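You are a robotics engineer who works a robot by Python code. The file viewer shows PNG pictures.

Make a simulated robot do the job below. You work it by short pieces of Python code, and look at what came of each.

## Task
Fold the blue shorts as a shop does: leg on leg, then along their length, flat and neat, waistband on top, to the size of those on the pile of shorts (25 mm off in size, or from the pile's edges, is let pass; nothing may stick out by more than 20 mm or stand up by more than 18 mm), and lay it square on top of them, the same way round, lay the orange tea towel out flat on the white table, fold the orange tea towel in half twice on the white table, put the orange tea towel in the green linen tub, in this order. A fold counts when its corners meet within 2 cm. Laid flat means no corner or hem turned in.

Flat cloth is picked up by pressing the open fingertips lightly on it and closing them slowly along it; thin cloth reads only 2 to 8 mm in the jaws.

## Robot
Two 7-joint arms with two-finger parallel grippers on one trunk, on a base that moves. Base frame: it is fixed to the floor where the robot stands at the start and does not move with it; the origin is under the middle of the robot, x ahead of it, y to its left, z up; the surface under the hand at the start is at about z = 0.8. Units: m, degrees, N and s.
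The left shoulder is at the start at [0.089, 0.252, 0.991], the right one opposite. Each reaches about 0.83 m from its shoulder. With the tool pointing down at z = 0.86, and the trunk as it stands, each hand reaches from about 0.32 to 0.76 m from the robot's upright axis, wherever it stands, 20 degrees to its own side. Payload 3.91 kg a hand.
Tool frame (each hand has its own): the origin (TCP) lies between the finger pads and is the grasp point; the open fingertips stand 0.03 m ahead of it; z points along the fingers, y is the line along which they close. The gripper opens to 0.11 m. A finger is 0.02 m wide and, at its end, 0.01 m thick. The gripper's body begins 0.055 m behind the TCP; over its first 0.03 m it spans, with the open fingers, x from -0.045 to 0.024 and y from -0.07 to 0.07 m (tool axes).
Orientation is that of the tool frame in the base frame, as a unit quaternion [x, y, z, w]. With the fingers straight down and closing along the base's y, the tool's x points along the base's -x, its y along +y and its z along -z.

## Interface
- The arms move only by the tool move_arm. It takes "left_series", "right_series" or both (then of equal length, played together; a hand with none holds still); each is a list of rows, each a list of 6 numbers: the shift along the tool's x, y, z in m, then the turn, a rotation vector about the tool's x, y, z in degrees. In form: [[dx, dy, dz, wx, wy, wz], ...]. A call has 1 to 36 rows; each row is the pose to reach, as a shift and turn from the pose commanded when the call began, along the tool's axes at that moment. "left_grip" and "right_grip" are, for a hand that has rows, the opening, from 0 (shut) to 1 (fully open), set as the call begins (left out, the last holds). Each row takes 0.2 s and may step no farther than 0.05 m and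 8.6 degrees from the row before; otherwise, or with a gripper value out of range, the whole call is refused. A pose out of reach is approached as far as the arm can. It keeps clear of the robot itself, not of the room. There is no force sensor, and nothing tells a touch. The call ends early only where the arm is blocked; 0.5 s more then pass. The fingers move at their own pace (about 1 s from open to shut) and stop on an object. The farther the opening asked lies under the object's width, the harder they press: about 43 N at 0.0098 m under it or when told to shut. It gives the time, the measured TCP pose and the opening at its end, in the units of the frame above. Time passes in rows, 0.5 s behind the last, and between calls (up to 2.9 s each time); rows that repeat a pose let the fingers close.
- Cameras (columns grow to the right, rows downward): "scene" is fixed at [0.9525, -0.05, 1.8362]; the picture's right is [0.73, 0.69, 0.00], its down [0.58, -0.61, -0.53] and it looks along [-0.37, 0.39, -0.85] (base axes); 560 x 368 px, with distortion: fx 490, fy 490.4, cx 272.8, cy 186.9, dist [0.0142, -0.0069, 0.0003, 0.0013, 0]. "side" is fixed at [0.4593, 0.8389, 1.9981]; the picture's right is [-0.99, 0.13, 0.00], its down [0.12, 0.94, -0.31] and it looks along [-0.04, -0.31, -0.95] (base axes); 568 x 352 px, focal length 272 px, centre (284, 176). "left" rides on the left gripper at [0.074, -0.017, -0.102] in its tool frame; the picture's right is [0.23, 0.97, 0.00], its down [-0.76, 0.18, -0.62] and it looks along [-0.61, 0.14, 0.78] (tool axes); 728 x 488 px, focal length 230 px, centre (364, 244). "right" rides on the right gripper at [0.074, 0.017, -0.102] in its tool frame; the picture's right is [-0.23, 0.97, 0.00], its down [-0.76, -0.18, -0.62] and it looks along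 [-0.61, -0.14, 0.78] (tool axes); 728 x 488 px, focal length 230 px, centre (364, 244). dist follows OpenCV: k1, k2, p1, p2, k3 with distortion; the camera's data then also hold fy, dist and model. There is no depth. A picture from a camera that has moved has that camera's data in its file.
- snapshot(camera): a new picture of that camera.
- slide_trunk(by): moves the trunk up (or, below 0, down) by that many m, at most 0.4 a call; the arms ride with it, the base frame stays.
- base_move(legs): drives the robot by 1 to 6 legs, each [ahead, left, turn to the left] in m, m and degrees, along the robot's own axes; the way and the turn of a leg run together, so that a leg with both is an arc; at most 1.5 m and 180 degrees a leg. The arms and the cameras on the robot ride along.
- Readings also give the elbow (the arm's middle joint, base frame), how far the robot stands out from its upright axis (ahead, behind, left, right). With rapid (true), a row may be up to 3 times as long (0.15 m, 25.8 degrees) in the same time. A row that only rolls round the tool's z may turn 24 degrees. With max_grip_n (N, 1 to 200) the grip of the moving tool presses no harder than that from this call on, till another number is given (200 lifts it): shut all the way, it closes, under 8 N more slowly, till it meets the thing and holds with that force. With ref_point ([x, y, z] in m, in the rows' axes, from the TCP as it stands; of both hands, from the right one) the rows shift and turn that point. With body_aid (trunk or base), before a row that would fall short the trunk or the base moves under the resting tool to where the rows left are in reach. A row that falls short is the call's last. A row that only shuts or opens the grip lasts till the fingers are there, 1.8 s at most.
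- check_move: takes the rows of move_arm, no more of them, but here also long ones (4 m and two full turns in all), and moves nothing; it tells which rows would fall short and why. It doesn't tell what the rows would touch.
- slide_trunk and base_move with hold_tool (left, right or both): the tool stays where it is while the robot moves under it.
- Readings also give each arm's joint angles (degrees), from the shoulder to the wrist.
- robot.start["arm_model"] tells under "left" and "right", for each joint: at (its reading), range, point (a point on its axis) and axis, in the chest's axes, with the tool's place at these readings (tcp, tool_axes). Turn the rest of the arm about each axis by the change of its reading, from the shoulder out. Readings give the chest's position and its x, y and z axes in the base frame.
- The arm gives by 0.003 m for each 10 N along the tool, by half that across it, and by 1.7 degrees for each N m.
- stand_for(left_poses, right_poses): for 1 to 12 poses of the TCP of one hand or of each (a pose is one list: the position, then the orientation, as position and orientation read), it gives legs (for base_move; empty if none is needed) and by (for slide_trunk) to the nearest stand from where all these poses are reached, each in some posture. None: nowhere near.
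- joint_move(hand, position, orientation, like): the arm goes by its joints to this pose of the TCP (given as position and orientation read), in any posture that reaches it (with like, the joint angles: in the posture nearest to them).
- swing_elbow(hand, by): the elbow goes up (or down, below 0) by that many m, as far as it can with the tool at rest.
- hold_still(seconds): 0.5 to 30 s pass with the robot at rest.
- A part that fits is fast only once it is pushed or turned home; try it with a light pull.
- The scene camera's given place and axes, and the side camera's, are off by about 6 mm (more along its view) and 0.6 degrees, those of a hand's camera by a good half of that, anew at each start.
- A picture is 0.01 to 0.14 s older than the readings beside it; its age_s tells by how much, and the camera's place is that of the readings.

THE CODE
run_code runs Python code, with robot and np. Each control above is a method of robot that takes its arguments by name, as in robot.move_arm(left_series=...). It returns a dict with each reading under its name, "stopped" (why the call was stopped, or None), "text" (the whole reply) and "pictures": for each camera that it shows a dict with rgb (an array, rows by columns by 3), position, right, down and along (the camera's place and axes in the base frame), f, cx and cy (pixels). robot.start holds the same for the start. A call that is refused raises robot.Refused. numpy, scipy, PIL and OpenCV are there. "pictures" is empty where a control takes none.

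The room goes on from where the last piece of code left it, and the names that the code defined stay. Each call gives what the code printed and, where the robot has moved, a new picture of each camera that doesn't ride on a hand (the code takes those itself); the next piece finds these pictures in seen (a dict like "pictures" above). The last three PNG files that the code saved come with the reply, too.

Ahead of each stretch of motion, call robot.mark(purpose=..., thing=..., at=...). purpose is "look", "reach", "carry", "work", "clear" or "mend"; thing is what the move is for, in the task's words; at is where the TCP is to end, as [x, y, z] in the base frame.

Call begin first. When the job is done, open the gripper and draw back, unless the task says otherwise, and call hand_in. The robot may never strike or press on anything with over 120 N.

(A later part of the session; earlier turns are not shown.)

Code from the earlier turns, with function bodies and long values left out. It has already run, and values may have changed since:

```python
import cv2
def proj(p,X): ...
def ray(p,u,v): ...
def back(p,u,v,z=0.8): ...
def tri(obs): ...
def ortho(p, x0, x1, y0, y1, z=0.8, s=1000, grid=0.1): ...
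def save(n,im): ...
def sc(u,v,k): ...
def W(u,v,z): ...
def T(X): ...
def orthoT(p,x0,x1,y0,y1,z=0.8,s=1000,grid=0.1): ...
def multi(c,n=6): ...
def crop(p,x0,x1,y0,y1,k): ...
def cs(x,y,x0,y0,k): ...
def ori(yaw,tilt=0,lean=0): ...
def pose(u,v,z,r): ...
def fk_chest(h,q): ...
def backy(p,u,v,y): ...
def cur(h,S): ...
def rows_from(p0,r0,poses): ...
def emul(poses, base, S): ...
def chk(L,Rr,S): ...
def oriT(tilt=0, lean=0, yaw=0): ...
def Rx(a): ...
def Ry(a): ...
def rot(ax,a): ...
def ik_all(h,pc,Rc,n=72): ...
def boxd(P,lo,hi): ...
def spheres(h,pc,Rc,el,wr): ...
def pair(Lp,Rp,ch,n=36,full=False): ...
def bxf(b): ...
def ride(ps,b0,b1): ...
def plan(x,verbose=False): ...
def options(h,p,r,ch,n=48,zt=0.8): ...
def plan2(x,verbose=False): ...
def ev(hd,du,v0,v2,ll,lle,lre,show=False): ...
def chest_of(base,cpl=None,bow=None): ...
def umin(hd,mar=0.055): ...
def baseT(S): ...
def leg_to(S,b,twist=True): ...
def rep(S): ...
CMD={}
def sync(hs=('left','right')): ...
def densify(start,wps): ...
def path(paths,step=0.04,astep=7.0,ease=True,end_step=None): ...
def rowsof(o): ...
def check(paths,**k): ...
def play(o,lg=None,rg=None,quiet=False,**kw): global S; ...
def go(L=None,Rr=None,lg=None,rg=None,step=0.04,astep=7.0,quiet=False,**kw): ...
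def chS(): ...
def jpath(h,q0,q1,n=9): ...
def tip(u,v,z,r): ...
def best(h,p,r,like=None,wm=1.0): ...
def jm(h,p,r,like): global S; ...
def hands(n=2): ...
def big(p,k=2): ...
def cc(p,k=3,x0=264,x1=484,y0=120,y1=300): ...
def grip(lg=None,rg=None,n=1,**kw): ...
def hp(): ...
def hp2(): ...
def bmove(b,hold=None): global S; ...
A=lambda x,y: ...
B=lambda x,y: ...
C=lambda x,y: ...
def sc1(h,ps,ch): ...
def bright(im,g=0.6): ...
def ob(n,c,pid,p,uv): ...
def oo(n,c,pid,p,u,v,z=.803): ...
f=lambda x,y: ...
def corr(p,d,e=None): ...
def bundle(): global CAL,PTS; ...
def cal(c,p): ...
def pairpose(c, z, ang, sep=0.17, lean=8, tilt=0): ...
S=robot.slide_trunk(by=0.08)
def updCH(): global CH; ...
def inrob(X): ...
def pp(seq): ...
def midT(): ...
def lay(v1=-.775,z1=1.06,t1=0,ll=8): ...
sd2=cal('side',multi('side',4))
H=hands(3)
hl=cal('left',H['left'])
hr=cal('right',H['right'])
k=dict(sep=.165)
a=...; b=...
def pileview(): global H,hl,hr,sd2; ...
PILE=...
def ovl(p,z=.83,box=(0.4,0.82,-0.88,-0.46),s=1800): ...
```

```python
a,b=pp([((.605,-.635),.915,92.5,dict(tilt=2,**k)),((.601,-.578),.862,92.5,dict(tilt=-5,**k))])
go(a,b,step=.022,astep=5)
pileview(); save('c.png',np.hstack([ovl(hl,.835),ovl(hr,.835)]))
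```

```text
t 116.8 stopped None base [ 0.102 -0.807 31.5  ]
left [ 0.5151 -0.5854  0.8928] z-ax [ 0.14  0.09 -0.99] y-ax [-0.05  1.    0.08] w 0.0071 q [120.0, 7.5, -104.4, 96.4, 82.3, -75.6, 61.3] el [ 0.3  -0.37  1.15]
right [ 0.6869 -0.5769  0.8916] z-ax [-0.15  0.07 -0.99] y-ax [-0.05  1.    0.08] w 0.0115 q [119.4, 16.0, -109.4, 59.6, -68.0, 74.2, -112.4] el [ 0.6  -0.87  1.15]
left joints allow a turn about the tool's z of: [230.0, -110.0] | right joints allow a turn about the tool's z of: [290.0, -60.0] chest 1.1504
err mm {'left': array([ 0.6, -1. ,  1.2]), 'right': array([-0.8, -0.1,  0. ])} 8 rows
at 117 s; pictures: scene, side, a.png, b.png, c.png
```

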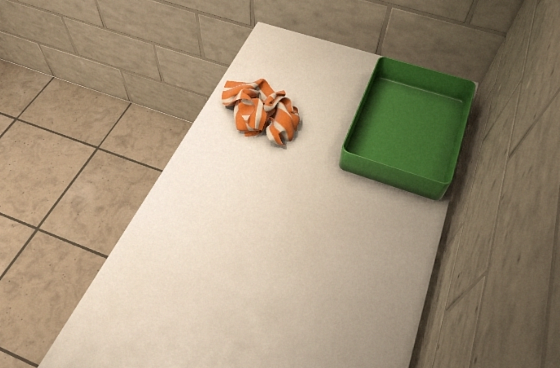

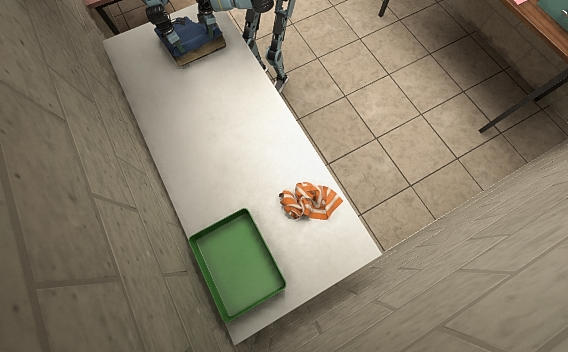

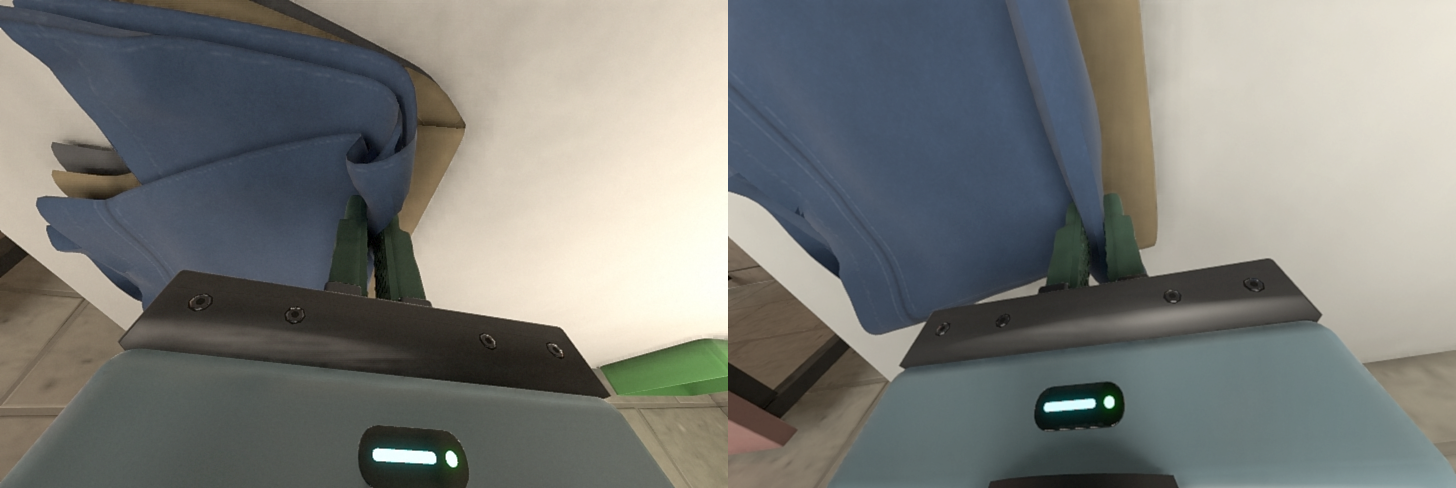

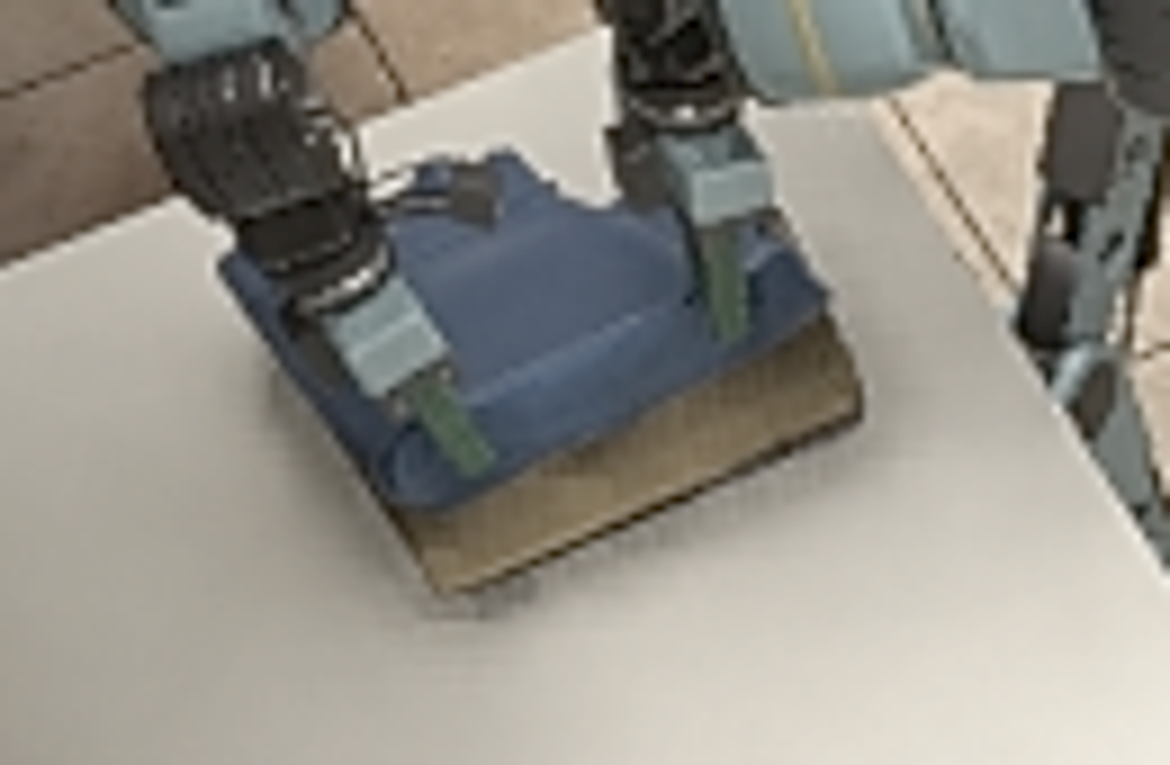

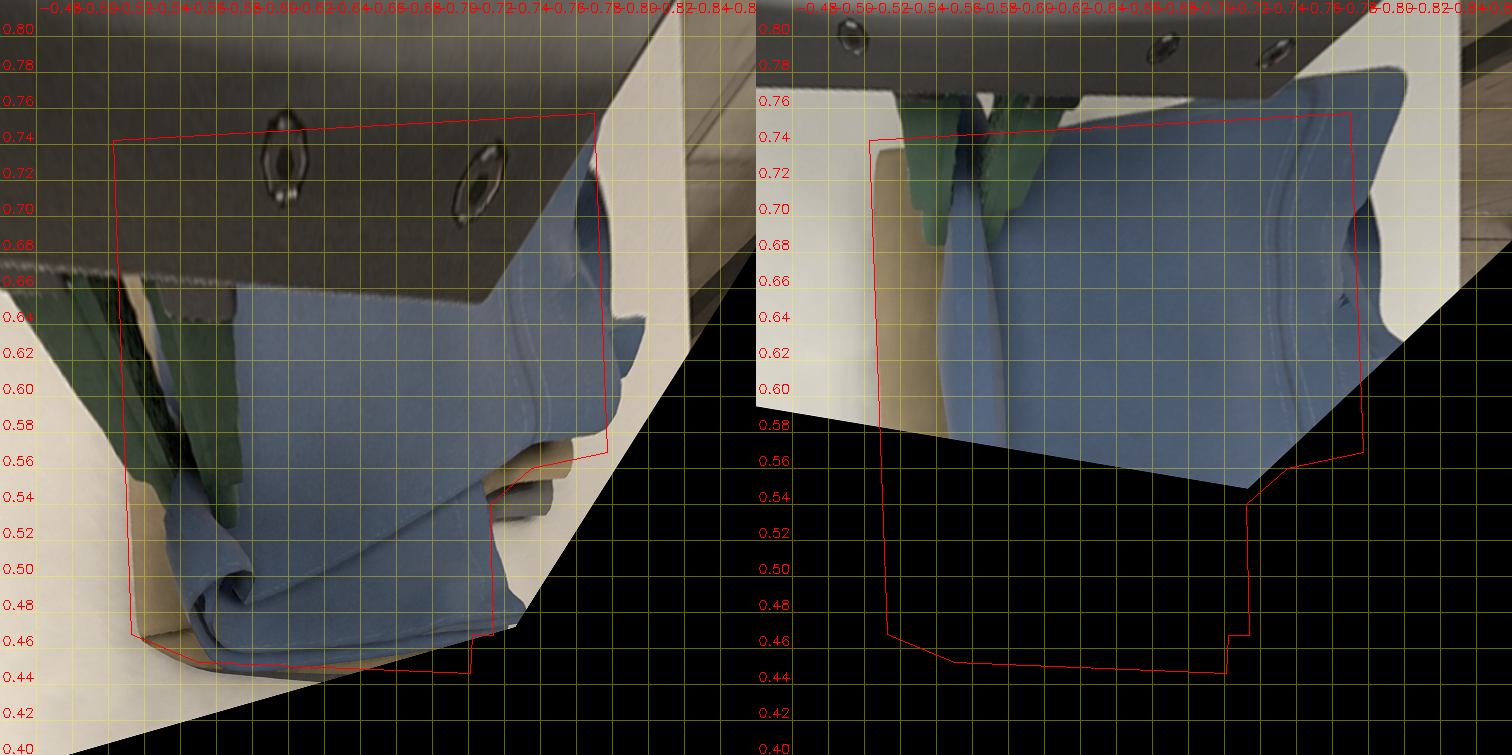

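```python
a,b=pp([((.600,-.562),.846,92.5,dict(tilt=-8,**k))])
go(a,b,step=.012,quiet=True)
robot.mark(purpose='clear',thing='blue shorts',at=list(W(.6,-.58,.97)))
a,b=pp([((.600,-.565),.875,92.5,dict(tilt=-6,**k)),((.60,-.60),.945,92.5,dict(tilt=0,sep=.18))])
o=path({'left':a,'right':b},step=.03); o={h:[CMD[h]]*3+v for h,v in o.items()}
play(o,lg=.5,rg=.5)
pileview(); save('c.png',np.hstack([ovl(hl,.838),ovl(hr,.838)]))
```

```text
t 121.0 stopped None base [ 0.102 -0.807 31.5  ]
left [ 0.5052 -0.6035  0.9747] z-ax [ 0.14  0.01 -0.99] y-ax [-0.04  1.    0.  ] w 0.0547 q [126.8, 9.3, -97.2, 99.6, 92.1, -79.2, 61.0] el [ 0.29 -0.36  1.2 ]
right [ 0.6948 -0.5955  0.9749] z-ax [-0.14 -0.   -0.99] y-ax [-0.04  1.    0.  ] w 0.0550 q [128.3, 16.8, -109.7, 60.0, -64.4, 84.8, -111.8] el [ 0.6  -0.88  1.2 ]
left joints allow a turn about the tool's z of: [230.0, -110.0] | right joints allow a turn about the tool's z of: [290.0, -60.0] chest 1.1486
err mm {'left': array([-0.8,  0.6, -0. ]), 'right': array([0.7, 0.4, 0.2])} 8 rows
at 121 s; pictures: scene, side, a.png, b.png, c.png
```

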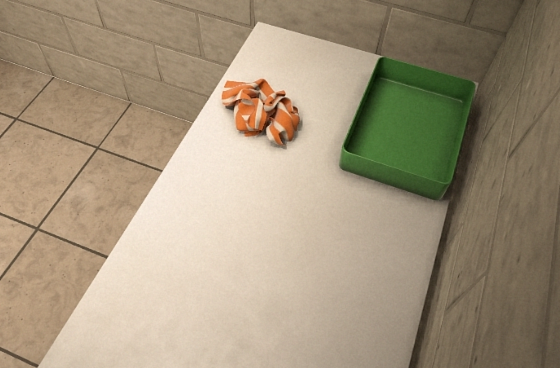

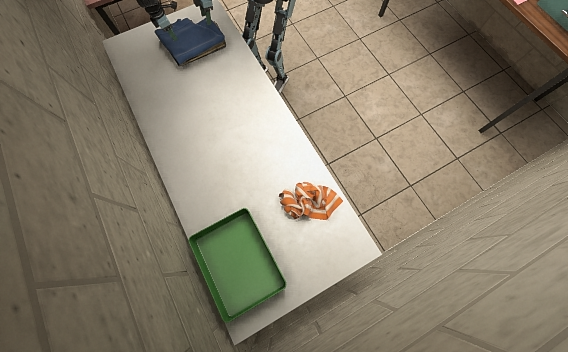

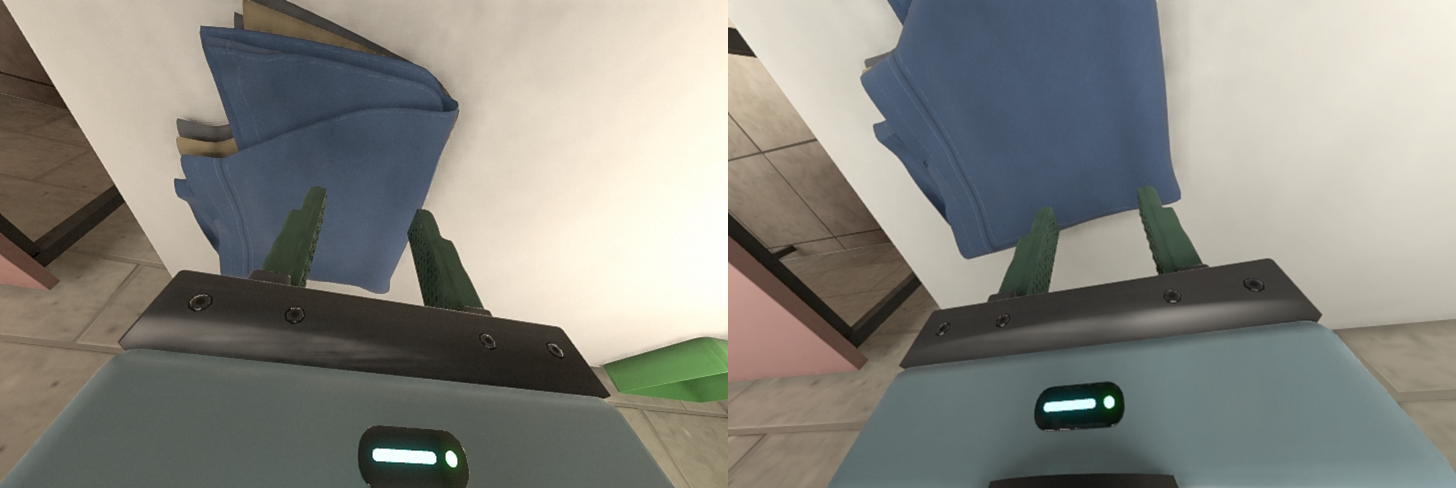

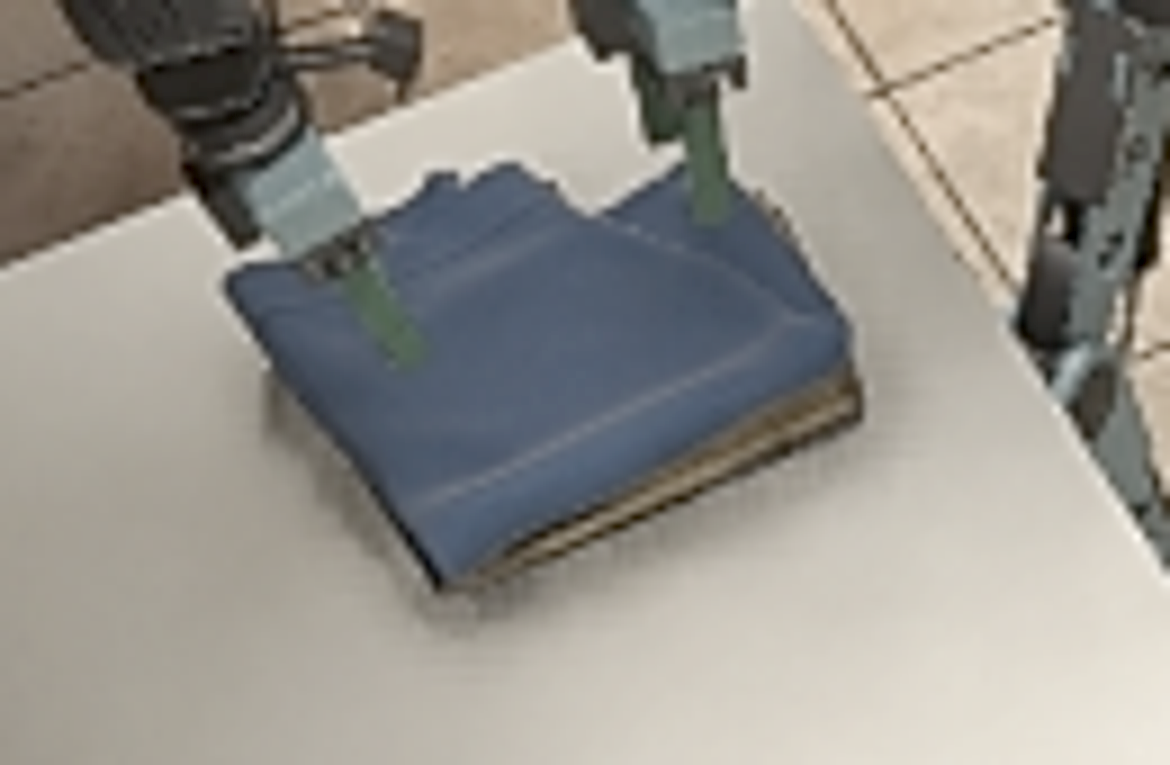

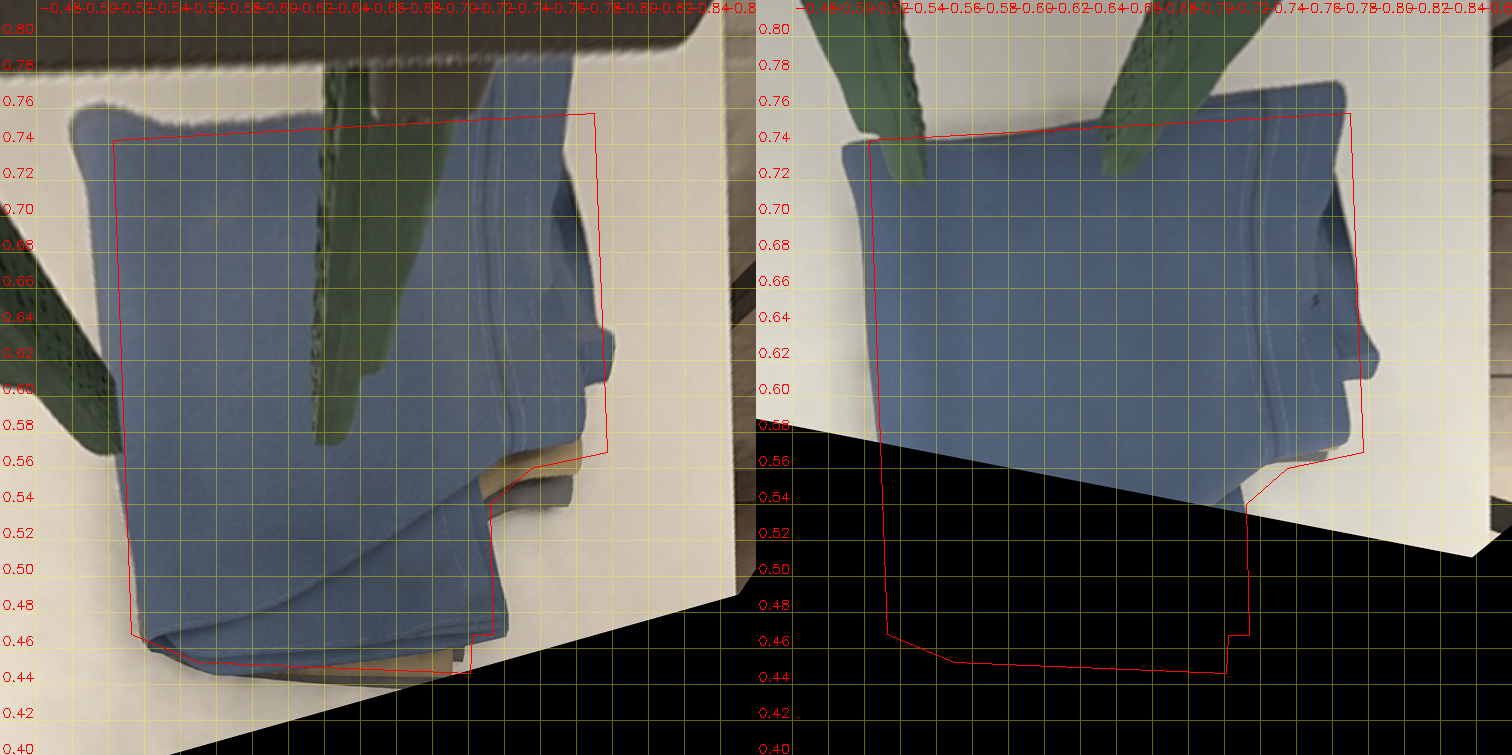

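```python
H=hands(10); H7=H; hl=cal('left',H['left']); hr=cal('right',H['right']); sd2=cal('side',multi('side',10))
def enh(im,lo=20,hi=150): return np.clip((im.astype(float)-lo)/(hi-lo)*255,0,255).astype(np.uint8)
save('a.png',enh(crop(hl,160,480,0,310,4)))
save('b.png',enh(crop(hr,120,470,0,280,4)))
save('c.png',enh(crop(sd2,148,234,10,72,14),10,170))
```

```text
at 121 s; pictures: a.png, b.png, c.png
```

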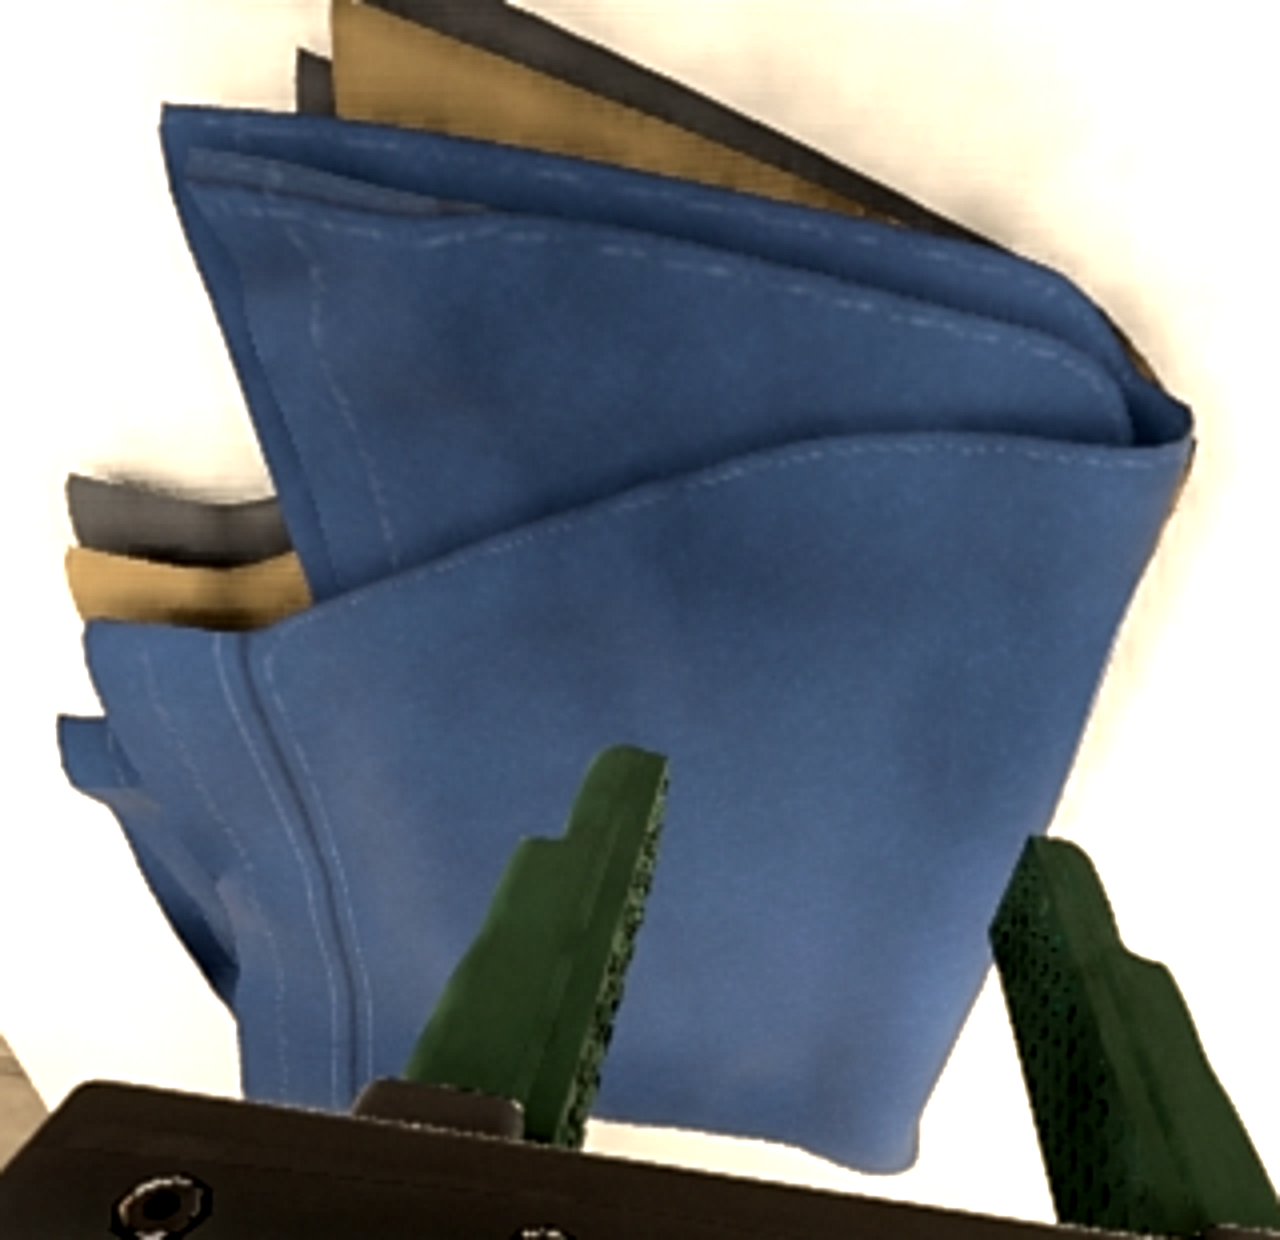

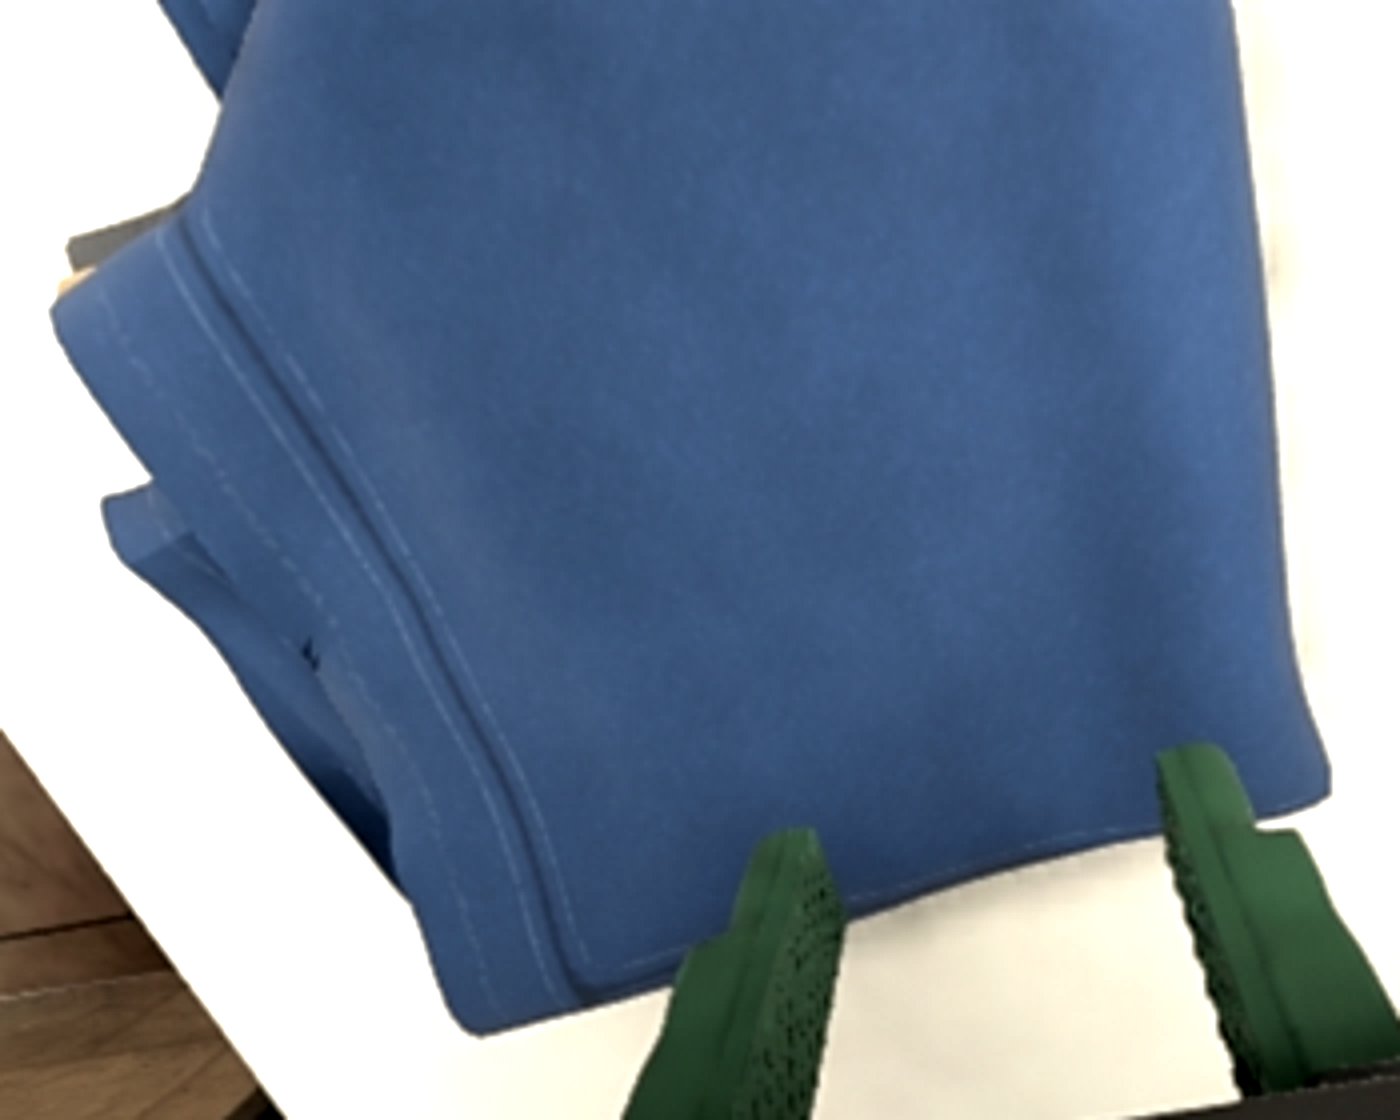

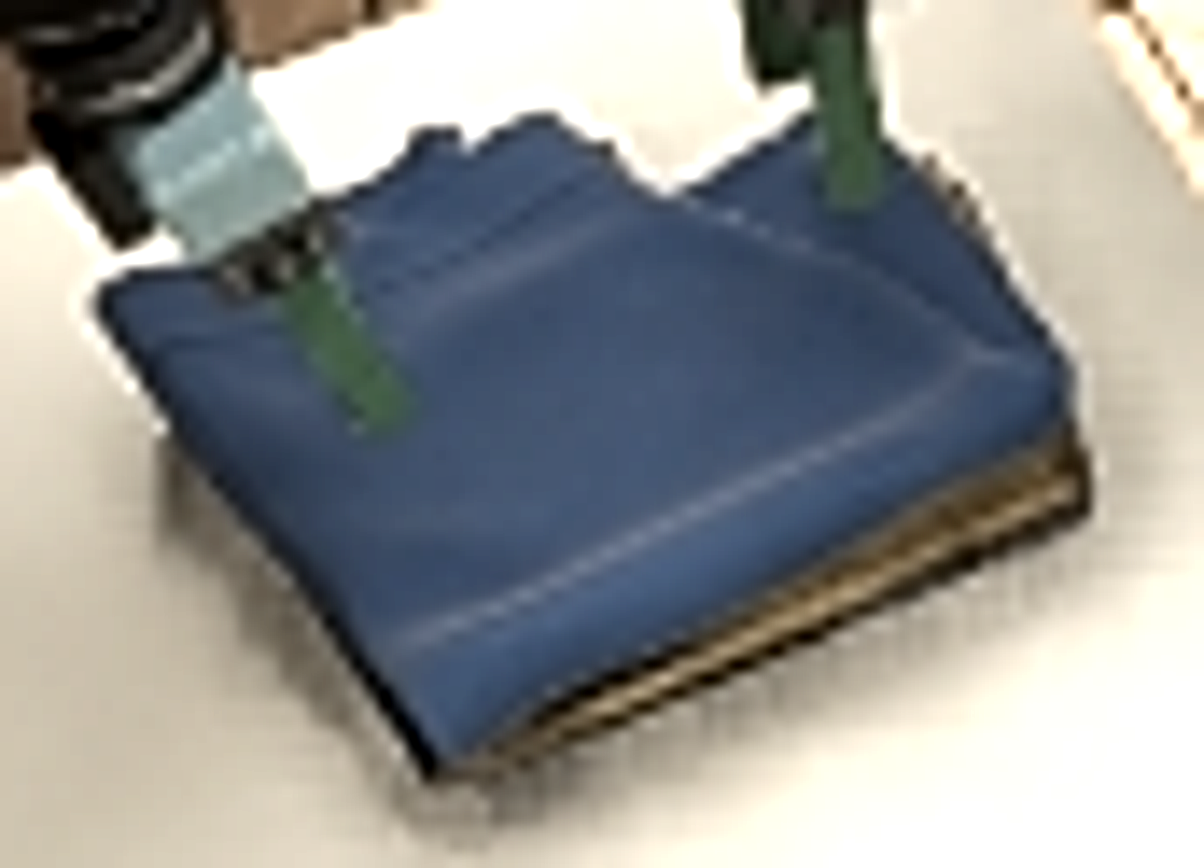

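```python
from scipy.ndimage import gaussian_filter, uniform_filter
import matplotlib; matplotlib.use('Agg')
```

```text
Traceback (most recent call last):
  File "code68", line 3, in <module>
    import matplotlib; matplotlib.use('Agg')
    ^^^^^^^^^^^^^^^^^
ModuleNotFoundError: No module named 'matplotlib'
at 121 s; pictures: none, as the robot has not moved
```

```python
from scipy.ndimage import gaussian_filter, uniform_filter, median_filter
def sweep(pa,pb,box,zs,s=1000,dv=0,du=0,win=7,hp_=3):
    sc=[]
    for z in zs:
        ims=[]
        for p,o in ((pa,(0,0)),(pb,(du,dv))):
            q=dict(p); q['rgb']=np.log(p['rgb'].astype(np.float32).mean(2)+5)
            g=orthoT(q,box[0]+o[0],box[1]+o[0],box[2]+o[1],box[3]+o[1],z=z,s=s,grid=0)[:int((box[1]-box[0])*s)-1,:int((box[3]-box[2])*s)-1]
            g=gaussian_filter(g,.7)-gaussian_filter(g,hp_); g=g/np.sqrt(gaussian_filter(g*g,3)+1e-6); ims.append(g)
        a,b=ims; sc.append(gaussian_filter(a*b,win)/np.sqrt(gaussian_filter(a*a,win)*gaussian_filter(b*b,win)+1e-9))
    sc=np.array(sc); return zs[sc.argmax(0)],sc.max(0)
box=(0.52,0.79,-0.82,-0.49); zs=np.arange(.81,.875,.001)
for dv in [-.004,-.003,-.002,-.001,0,.001,.002,.003,.004]:
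    Zm,C_=sweep(hl,hr,box,zs[::2],dv=dv); print(dv,C_[60:200,40:280].mean().round(3))
La=lambda x,y:(hl,*cs(x,y,160,0,4));Ra=lambda x,y:(hr,*cs(x,y,120,0,4));Sa=lambda x,y:(sd2,*cs(x,y,148,10,14))
for n,o in {'outer band corner':[La(88,622),Ra(52,310),Sa(545,115)],'inner band corner':[La(58,716),Ra(103,498),Sa(455,130)],'band seam':[La(240,632),Ra(178,212)],'grey band':[La(68,476),Ra(68,240)],
  'tube':[Ra(478,1036),Sa(95,295)],'crease str':[La(912,1168),Ra(1330,790),Sa(450,765)],'crease out':[La(1193,420),Sa(1070,390)],'hem':[La(163,104),Sa(825,108)],'dent':[La(222,880),Ra(312,655)]}.items():
    X,e=tri(o); print(n,T(X).round(4),e)
```

```text
-0.004 0.402
-0.003 0.34
-0.002 0.29
-0.001 0.262
0 0.239
0.001 0.221
0.002 0.203
0.003 0.198
0.004 0.208
outer band corner [ 0.5777 -0.7832  0.8401] [array([-3. ,  1.4]), array([3.9, 3. ]), array([0.7, 0. ])]
inner band corner [ 0.6121 -0.8008  0.8357] [array([-1.5,  0.3]), array([3.2, 2.2]), array([ 0.4, -0.2])]
band seam [ 0.566  -0.7434  0.8425] [array([-1.5,  0.2]), array([ 1.7, -0.4])]
grey band [ 0.556  -0.7969  0.8084] [array([-1.,  0.]), array([ 1. , -0.2])]
tube [ 0.7682 -0.7732  0.8502] [array([-0.2,  0.2]), array([0.1, 0.1])]
crease str [ 0.733  -0.5071  0.8479] [array([-1.2, -1.3]), array([ 3.3, -0.6]), array([-0.3, -0.2])]
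crease out [ 0.4589 -0.5478  0.852 ] [array([-1.4,  1.7]), array([ 0.3, -0. ])]
hem [ 0.4747 -0.7539  0.8195] [array([-3.8,  5.5]), array([0.9, 0.4])]
dent [ 0.6522 -0.761   0.8468] [array([-1.7,  0.4]), array([ 1.9, -0.7])]
at 121 s; pictures: none, as the robot has not moved
```

```python
for dv in [-.004,-.005,-.006,-.007,-.008,-.009]:
    Zm,C_=sweep(hl,hr,box,zs[::2],dv=dv); print(dv,[C_[60:200,a:a+70].mean().round(3) for a in (30,100,170,240)])
def showZ(Zm,C_,box,lo=.825,hi=.865,th=.45,k=4):
    col=cv2.applyColorMap(np.clip((Zm-lo)/(hi-lo)*255,0,255).astype(np.uint8),cv2.COLORMAP_TURBO)[...,::-1].copy(); col[C_<th]=0
    col=cv2.resize(col,None,fx=k,fy=k,interpolation=cv2.INTER_NEAREST)
    for i in range(10,Zm.shape[0],20):
        for j in range(10,Zm.shape[1],20):
            if C_[i,j]>th: cv2.putText(col,'%d'%round((Zm[i,j]-.8)*1000),(j*k-10,i*k+5),0,.55,(255,255,255),2)
    return col
Zm,C_=sweep(hl,hr,box,zs,dv=-.006,win=5); save('a.png',showZ(Zm,C_,box))
for bx in [(0.55,0.75,-0.49,-0.40),(0.6,0.78,-0.89,-0.83)]:
    Zt,Ct=sweep(hl,hr,bx,np.arange(.785,.82,.001),dv=-.006,win=12,hp_=6); print(np.percentile(Zt[Ct>.3],[25,50,75]) if (Ct>.3).any() else None,(Ct>.3).mean())
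```

```text
-0.004 [np.float32(0.363), np.float32(0.306), np.float32(0.4), np.float32(0.657)]
-0.005 [np.float32(0.356), np.float32(0.311), np.float32(0.37), np.float32(0.637)]
-0.006 [np.float32(0.295), np.float32(0.23), np.float32(0.284), np.float32(0.523)]
-0.007 [np.float32(0.254), np.float32(0.184), np.float32(0.24), np.float32(0.437)]
-0.008 [np.float32(0.228), np.float32(0.186), np.float32(0.223), np.float32(0.39)]
-0.009 [np.float32(0.218), np.float32(0.185), np.float32(0.214), np.float32(0.328)]
[0.789 0.805 0.816] 0.3269628099173554
[0.801 0.818 0.819] 0.7992614335763659
at 121 s; pictures: a.png
```

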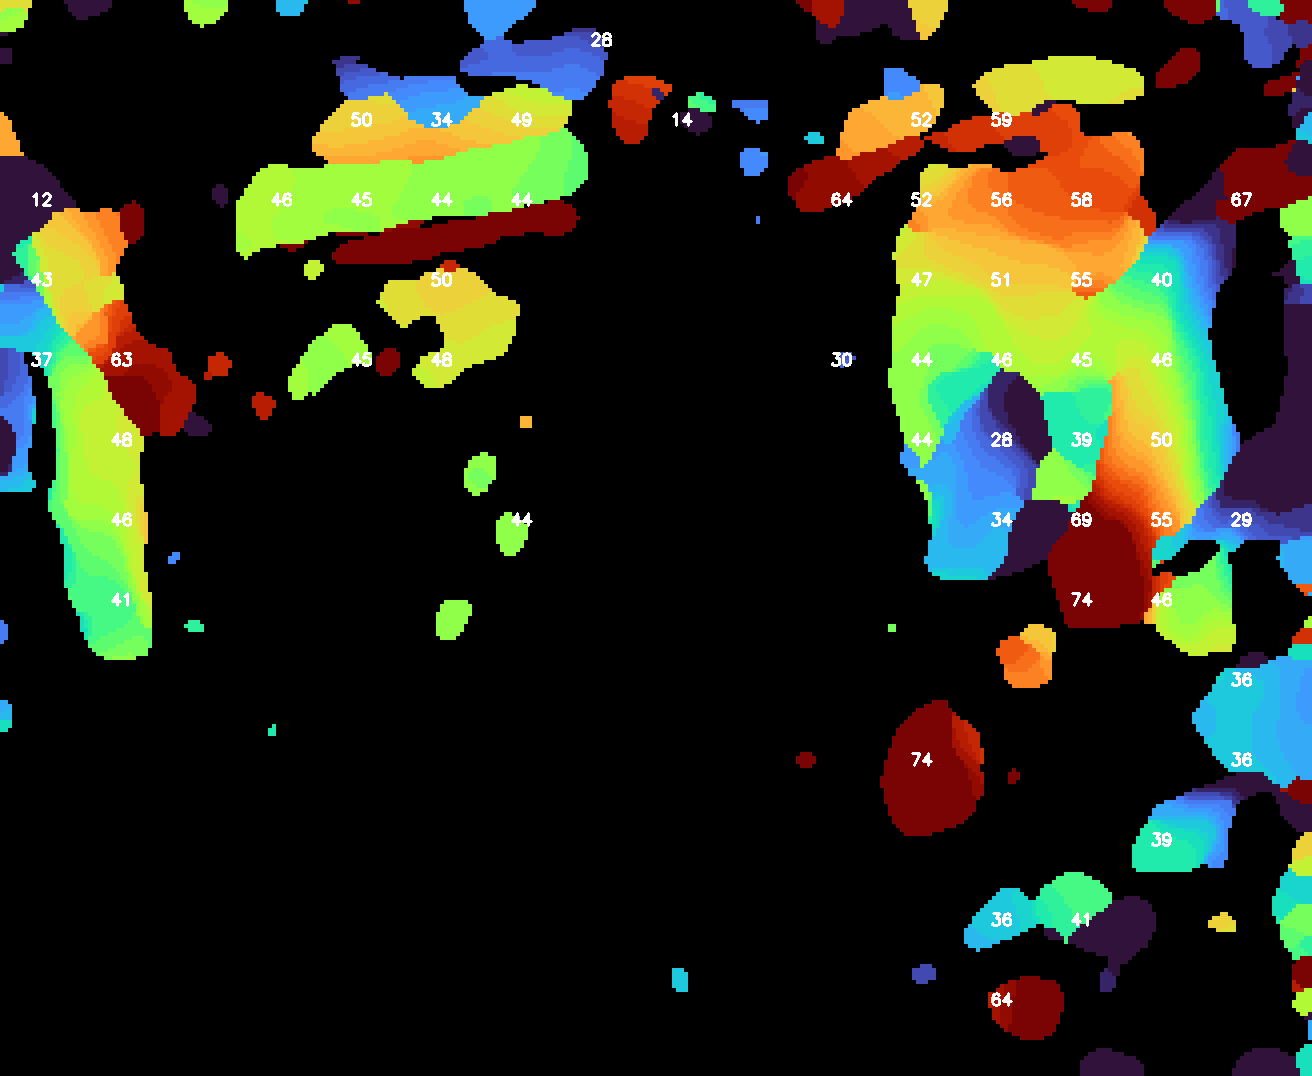

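```python
def multif(c,n):
    ps=[robot.snapshot(camera=c)['pictures'][c] for i in range(n)]
    p=dict(ps[0]); p['rgb']=np.mean([q['rgb'].astype(np.float32) for q in ps],0); return cal(c,p)
fl=multif('left',24); fr=multif('right',24)
for dv in [-.0038,-.0044,-.005]:
    Zm,C_=sweep(fl,fr,box,zs,dv=dv); print(dv,[C_[60:200,a:a+70].mean().round(3) for a in (30,100,170,240)])
Zm,C_=sweep(fl,fr,box,zs,dv=-.0044,win=6); save('a.png',showZ(Zm,C_,box,th=.35))
```

```text
-0.0038 [np.float32(0.392), np.float32(0.34), np.float32(0.42), np.float32(0.657)]
-0.0044 [np.float32(0.411), np.float32(0.376), np.float32(0.419), np.float32(0.685)]
-0.005 [np.float32(0.395), np.float32(0.364), np.float32(0.393), np.float32(0.655)]
at 121 s; pictures: a.png
```

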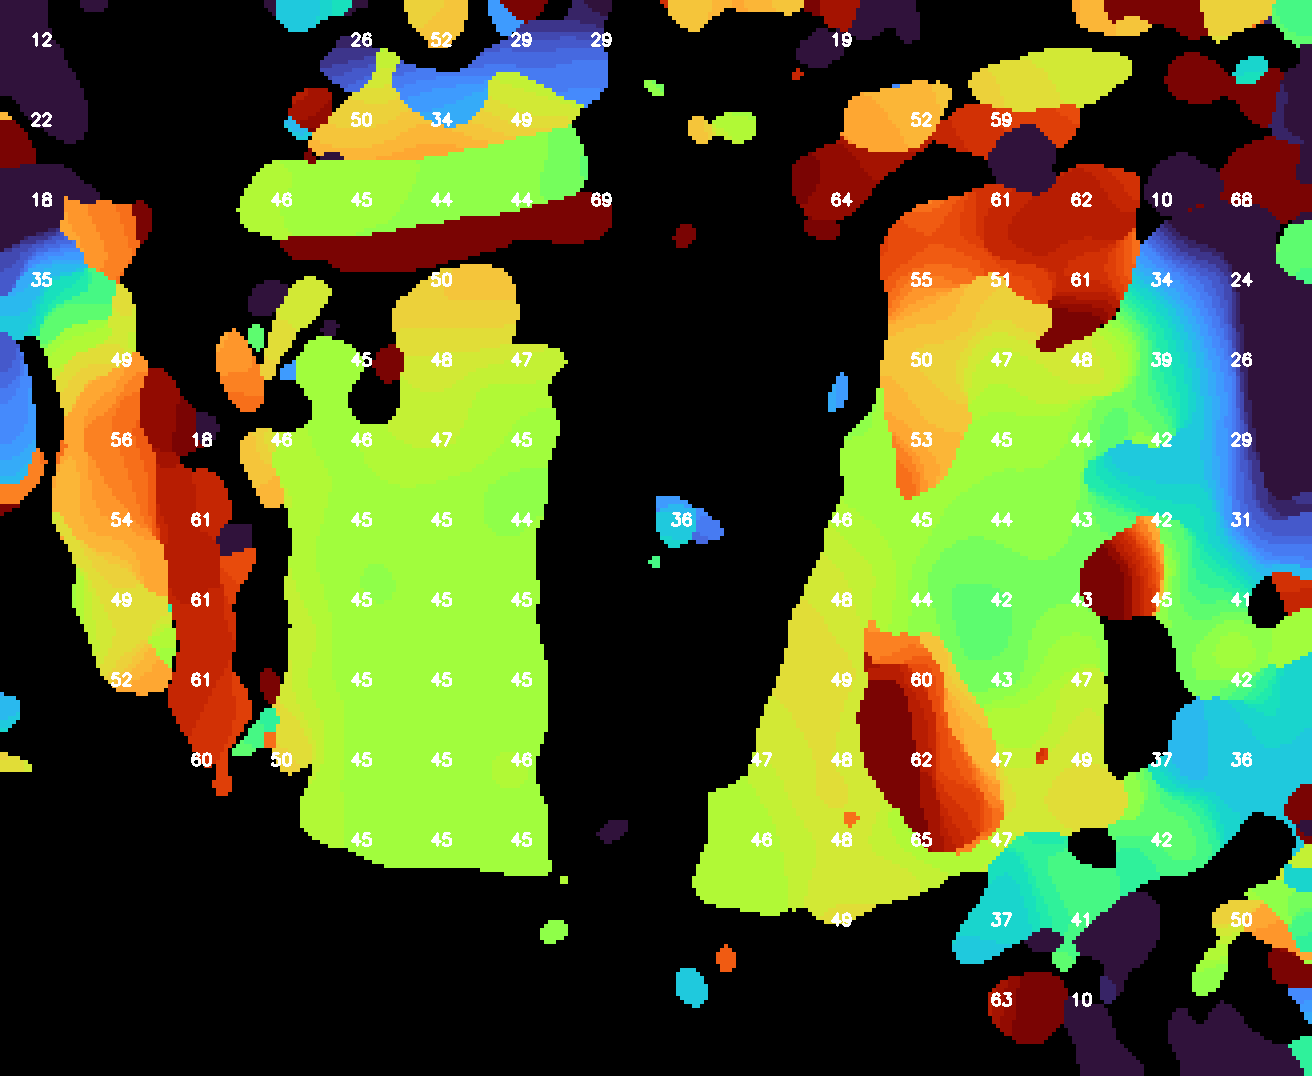

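```python
rl=oriT(0,6,3); rr=oriT(0,-6,3)
def pat(l,r,zl=.833,zr=.8335,dl=0,dr=0,zu=.872,**kw):
    go([tip(l[0],l[1]+dl,zu,rl),tip(l[0],l[1]+dl*.7,.855,rl),tip(*l,zl,rl)],[tip(r[0],r[1]+dr,zu,rr),tip(r[0],r[1]+dr*.7,.855,rr),tip(*r,zr,rr)],step=.025,quiet=True,**kw)
    print('press',{h:(T(cur(h,S)[0]-CMD[h][0])*1000).round(1) for h in CMD},S['time'])
robot.mark(purpose='work',thing='blue shorts: pat flat',at=list(W(.725,-.537,.863)))
pat((.57,-.548),(.722,-.538),dr=.008,lg=0,rg=0)
H=hands(1); save('a.png',bright(np.hstack([H['left']['rgb'],H['right']['rgb']]),.8))
```

```text
!! time: 123.0
left_position: [0.7264, -0.3049, 0.9202]
left_orientation: [-0.209, 0.976, 0.01, 0.057]
left_grip_width: 0.0
left_joint angles: [120.9, 8.0, -100.8, 83.0, 90.8, -75.6, 46.2]
left_elbow: [0.4121, -0.2321, 1.157]
right_position: [0.8672, -0.2324, 0.924]
right_orientation: [-0.213, 0.975, -0.012, -0.057]
right_grip_width: 0.0
right_joint angles: [115.5, -9.9, -109.8, 7.1, -65.9, 91.1, -134.9]
right_elbow: [0.7539, -0.502, 1.1221]
right hand out of reach, approached as far as the arm can: row 4 (row 4: the arm is stretched; short by 0.005 m and 0.0 degrees)
left joints allow a turn about the tool's z of: [210.0, -120.0]
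right joints allow a turn about the tool's z of: [300.0, -40.0]
trunk travel left (down, up): [-0.403, 0.112]
robot x, y, heading: [0.3903, -0.7137, 53.0]
stands out: [0.74, 0.29, 0.33, 0.32]
chest position: [0.4165, -0.6744, 1.1474]
chest axes: [[0.5365, 0.7151, -0.4481], [-0.7998, 0.6002, 0.0001], [0.2691, 0.3584, 0.894]]
press {'left': array([0., 0., 0.]), 'right': array([0., 0., 0.])} 123.0
at 123 s; pictures: scene, side, a.png
```

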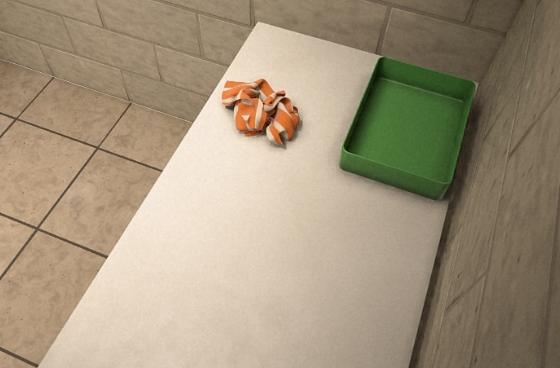

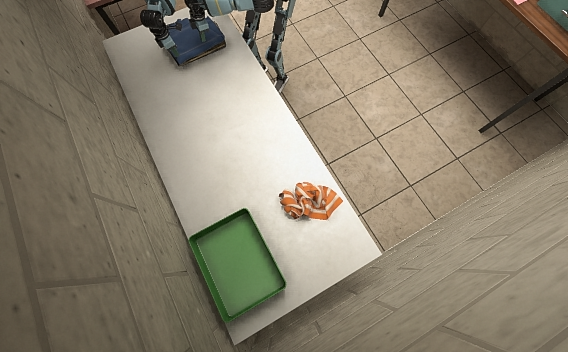

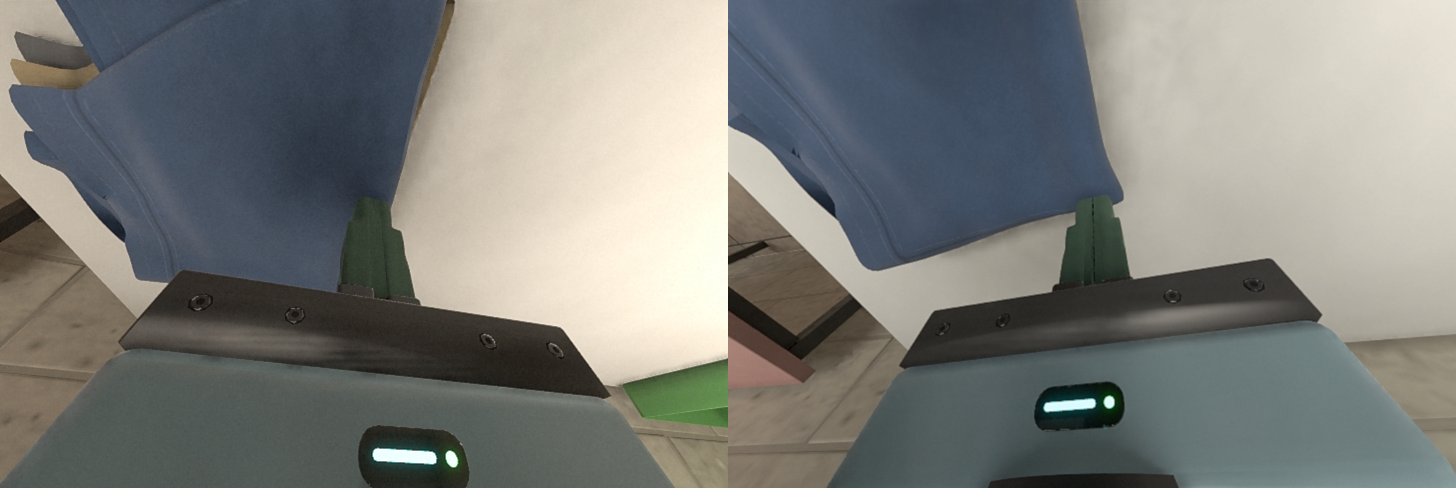

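```python
def go(L=None,Rr=None,lg=None,rg=None,step=0.04,astep=7.0,quiet=False,pre=0,**kw):
    p={}
    if L: p['left']=L
    if Rr: p['right']=Rr
    o=path(p,step,astep); N=len(next(iter(o.values())))
    oc=o if N<=36 else {h:[v[i] for i in np.linspace(0,N-1,36).round().astype(int)] for h,v in o.items()}
    txt=robot.check_move(**rowsof(oc))['text']
    if 'every row' not in txt: raise RuntimeError('not moved: '+txt)
    if pre: o={h:[CMD[h]]*pre+v for h,v in o.items()}
    ok=play(o,lg,rg,quiet,**kw)
    if not ok: raise RuntimeError('stopped')
rl=oriT(0,13,3); rr=oriT(0,9,3)
pat((.53,-.553),(.724,-.538),zl=.832,zr=.834,dr=.008,zu=.874)
H=hands(1); save('a.png',bright(np.hstack([H['left']['rgb'],H['right']['rgb']]),.8))
```

```text
press {'left': array([-0.1,  0.4,  8.5]), 'right': array([-1. ,  3. ,  7.3])} 124.5
at 125 s; pictures: scene, side, a.png
```

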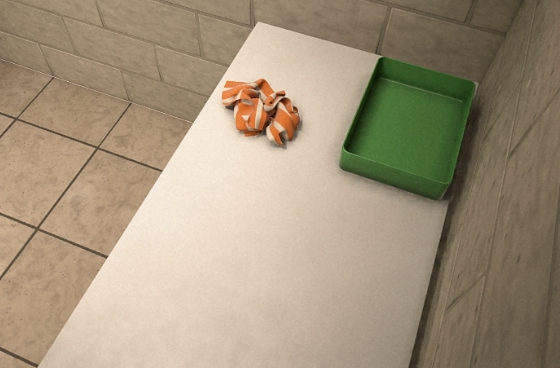

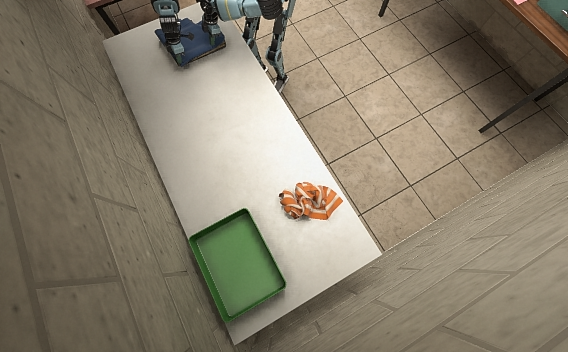

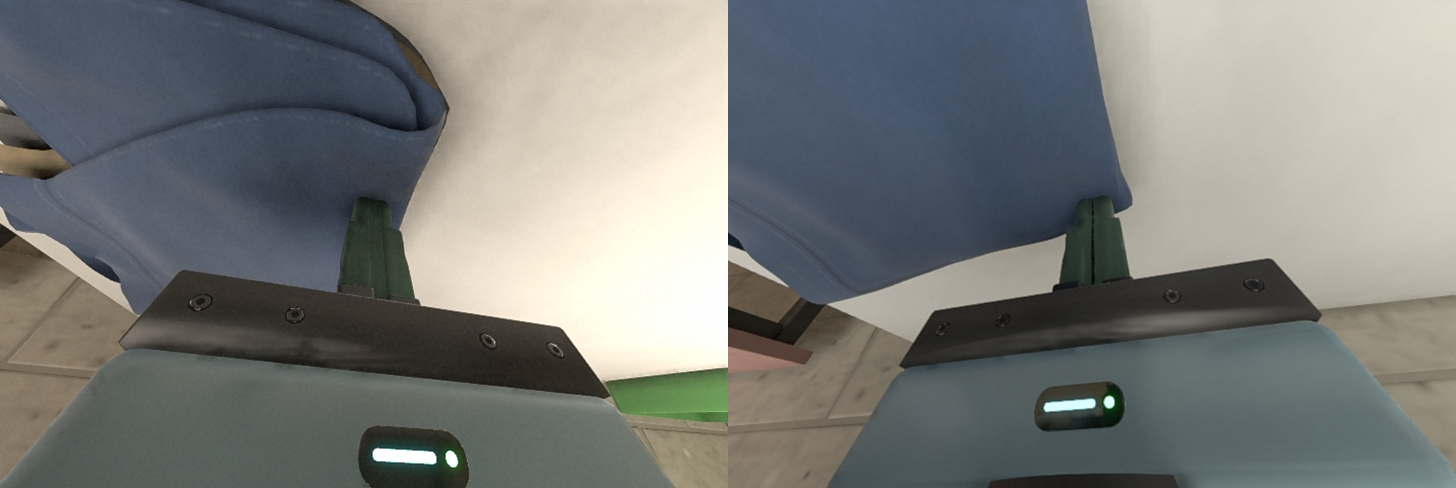

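```python
def up(h,z=.868):
    p,r=CMD[h]; t=T(p+r.apply([0,0,.03])); return tip(t[0],t[1],z,r)
def pat(l,r,zl=.837,zr=.8375,dl=0,dr=0,zu=.874,**kw):
    go([up('left'),tip(l[0],l[1]+dl,zu,rl),tip(l[0],l[1]+dl*.7,.856,rl),tip(*l,zl,rl)],[up('right'),tip(r[0],r[1]+dr,zu,rr),tip(r[0],r[1]+dr*.7,.856,rr),tip(*r,zr,rr)],step=.03,quiet=True,**kw)
    print('press',{h:(T(cur(h,S)[0]-CMD[h][0])*1000).round(1) for h in CMD},S['time'])
pat((.487,-.562),(.675,-.541),zl=.834,dr=.006)
rl=oriT(0,10,3); rr=oriT(0,12,3)
pat((.582,-.548),(.748,-.762),zr=.829,zu=.878)
pat((.628,-.544),(.745,-.715),zr=.833,zu=.876)
```

```text
press {'left': array([-0.3, -0.5,  6.1]), 'right': array([-1.4,  1.7,  4.7])} 126.2
press {'left': array([-0.7, -0.4,  4.1]), 'right': array([-1.2,  0.7, 10.4])} 129.1
press {'left': array([-0.1, -0.4,  5.3]), 'right': array([-1.3,  0.6,  6.6])} 130.7
at 131 s; pictures: scene, side
```

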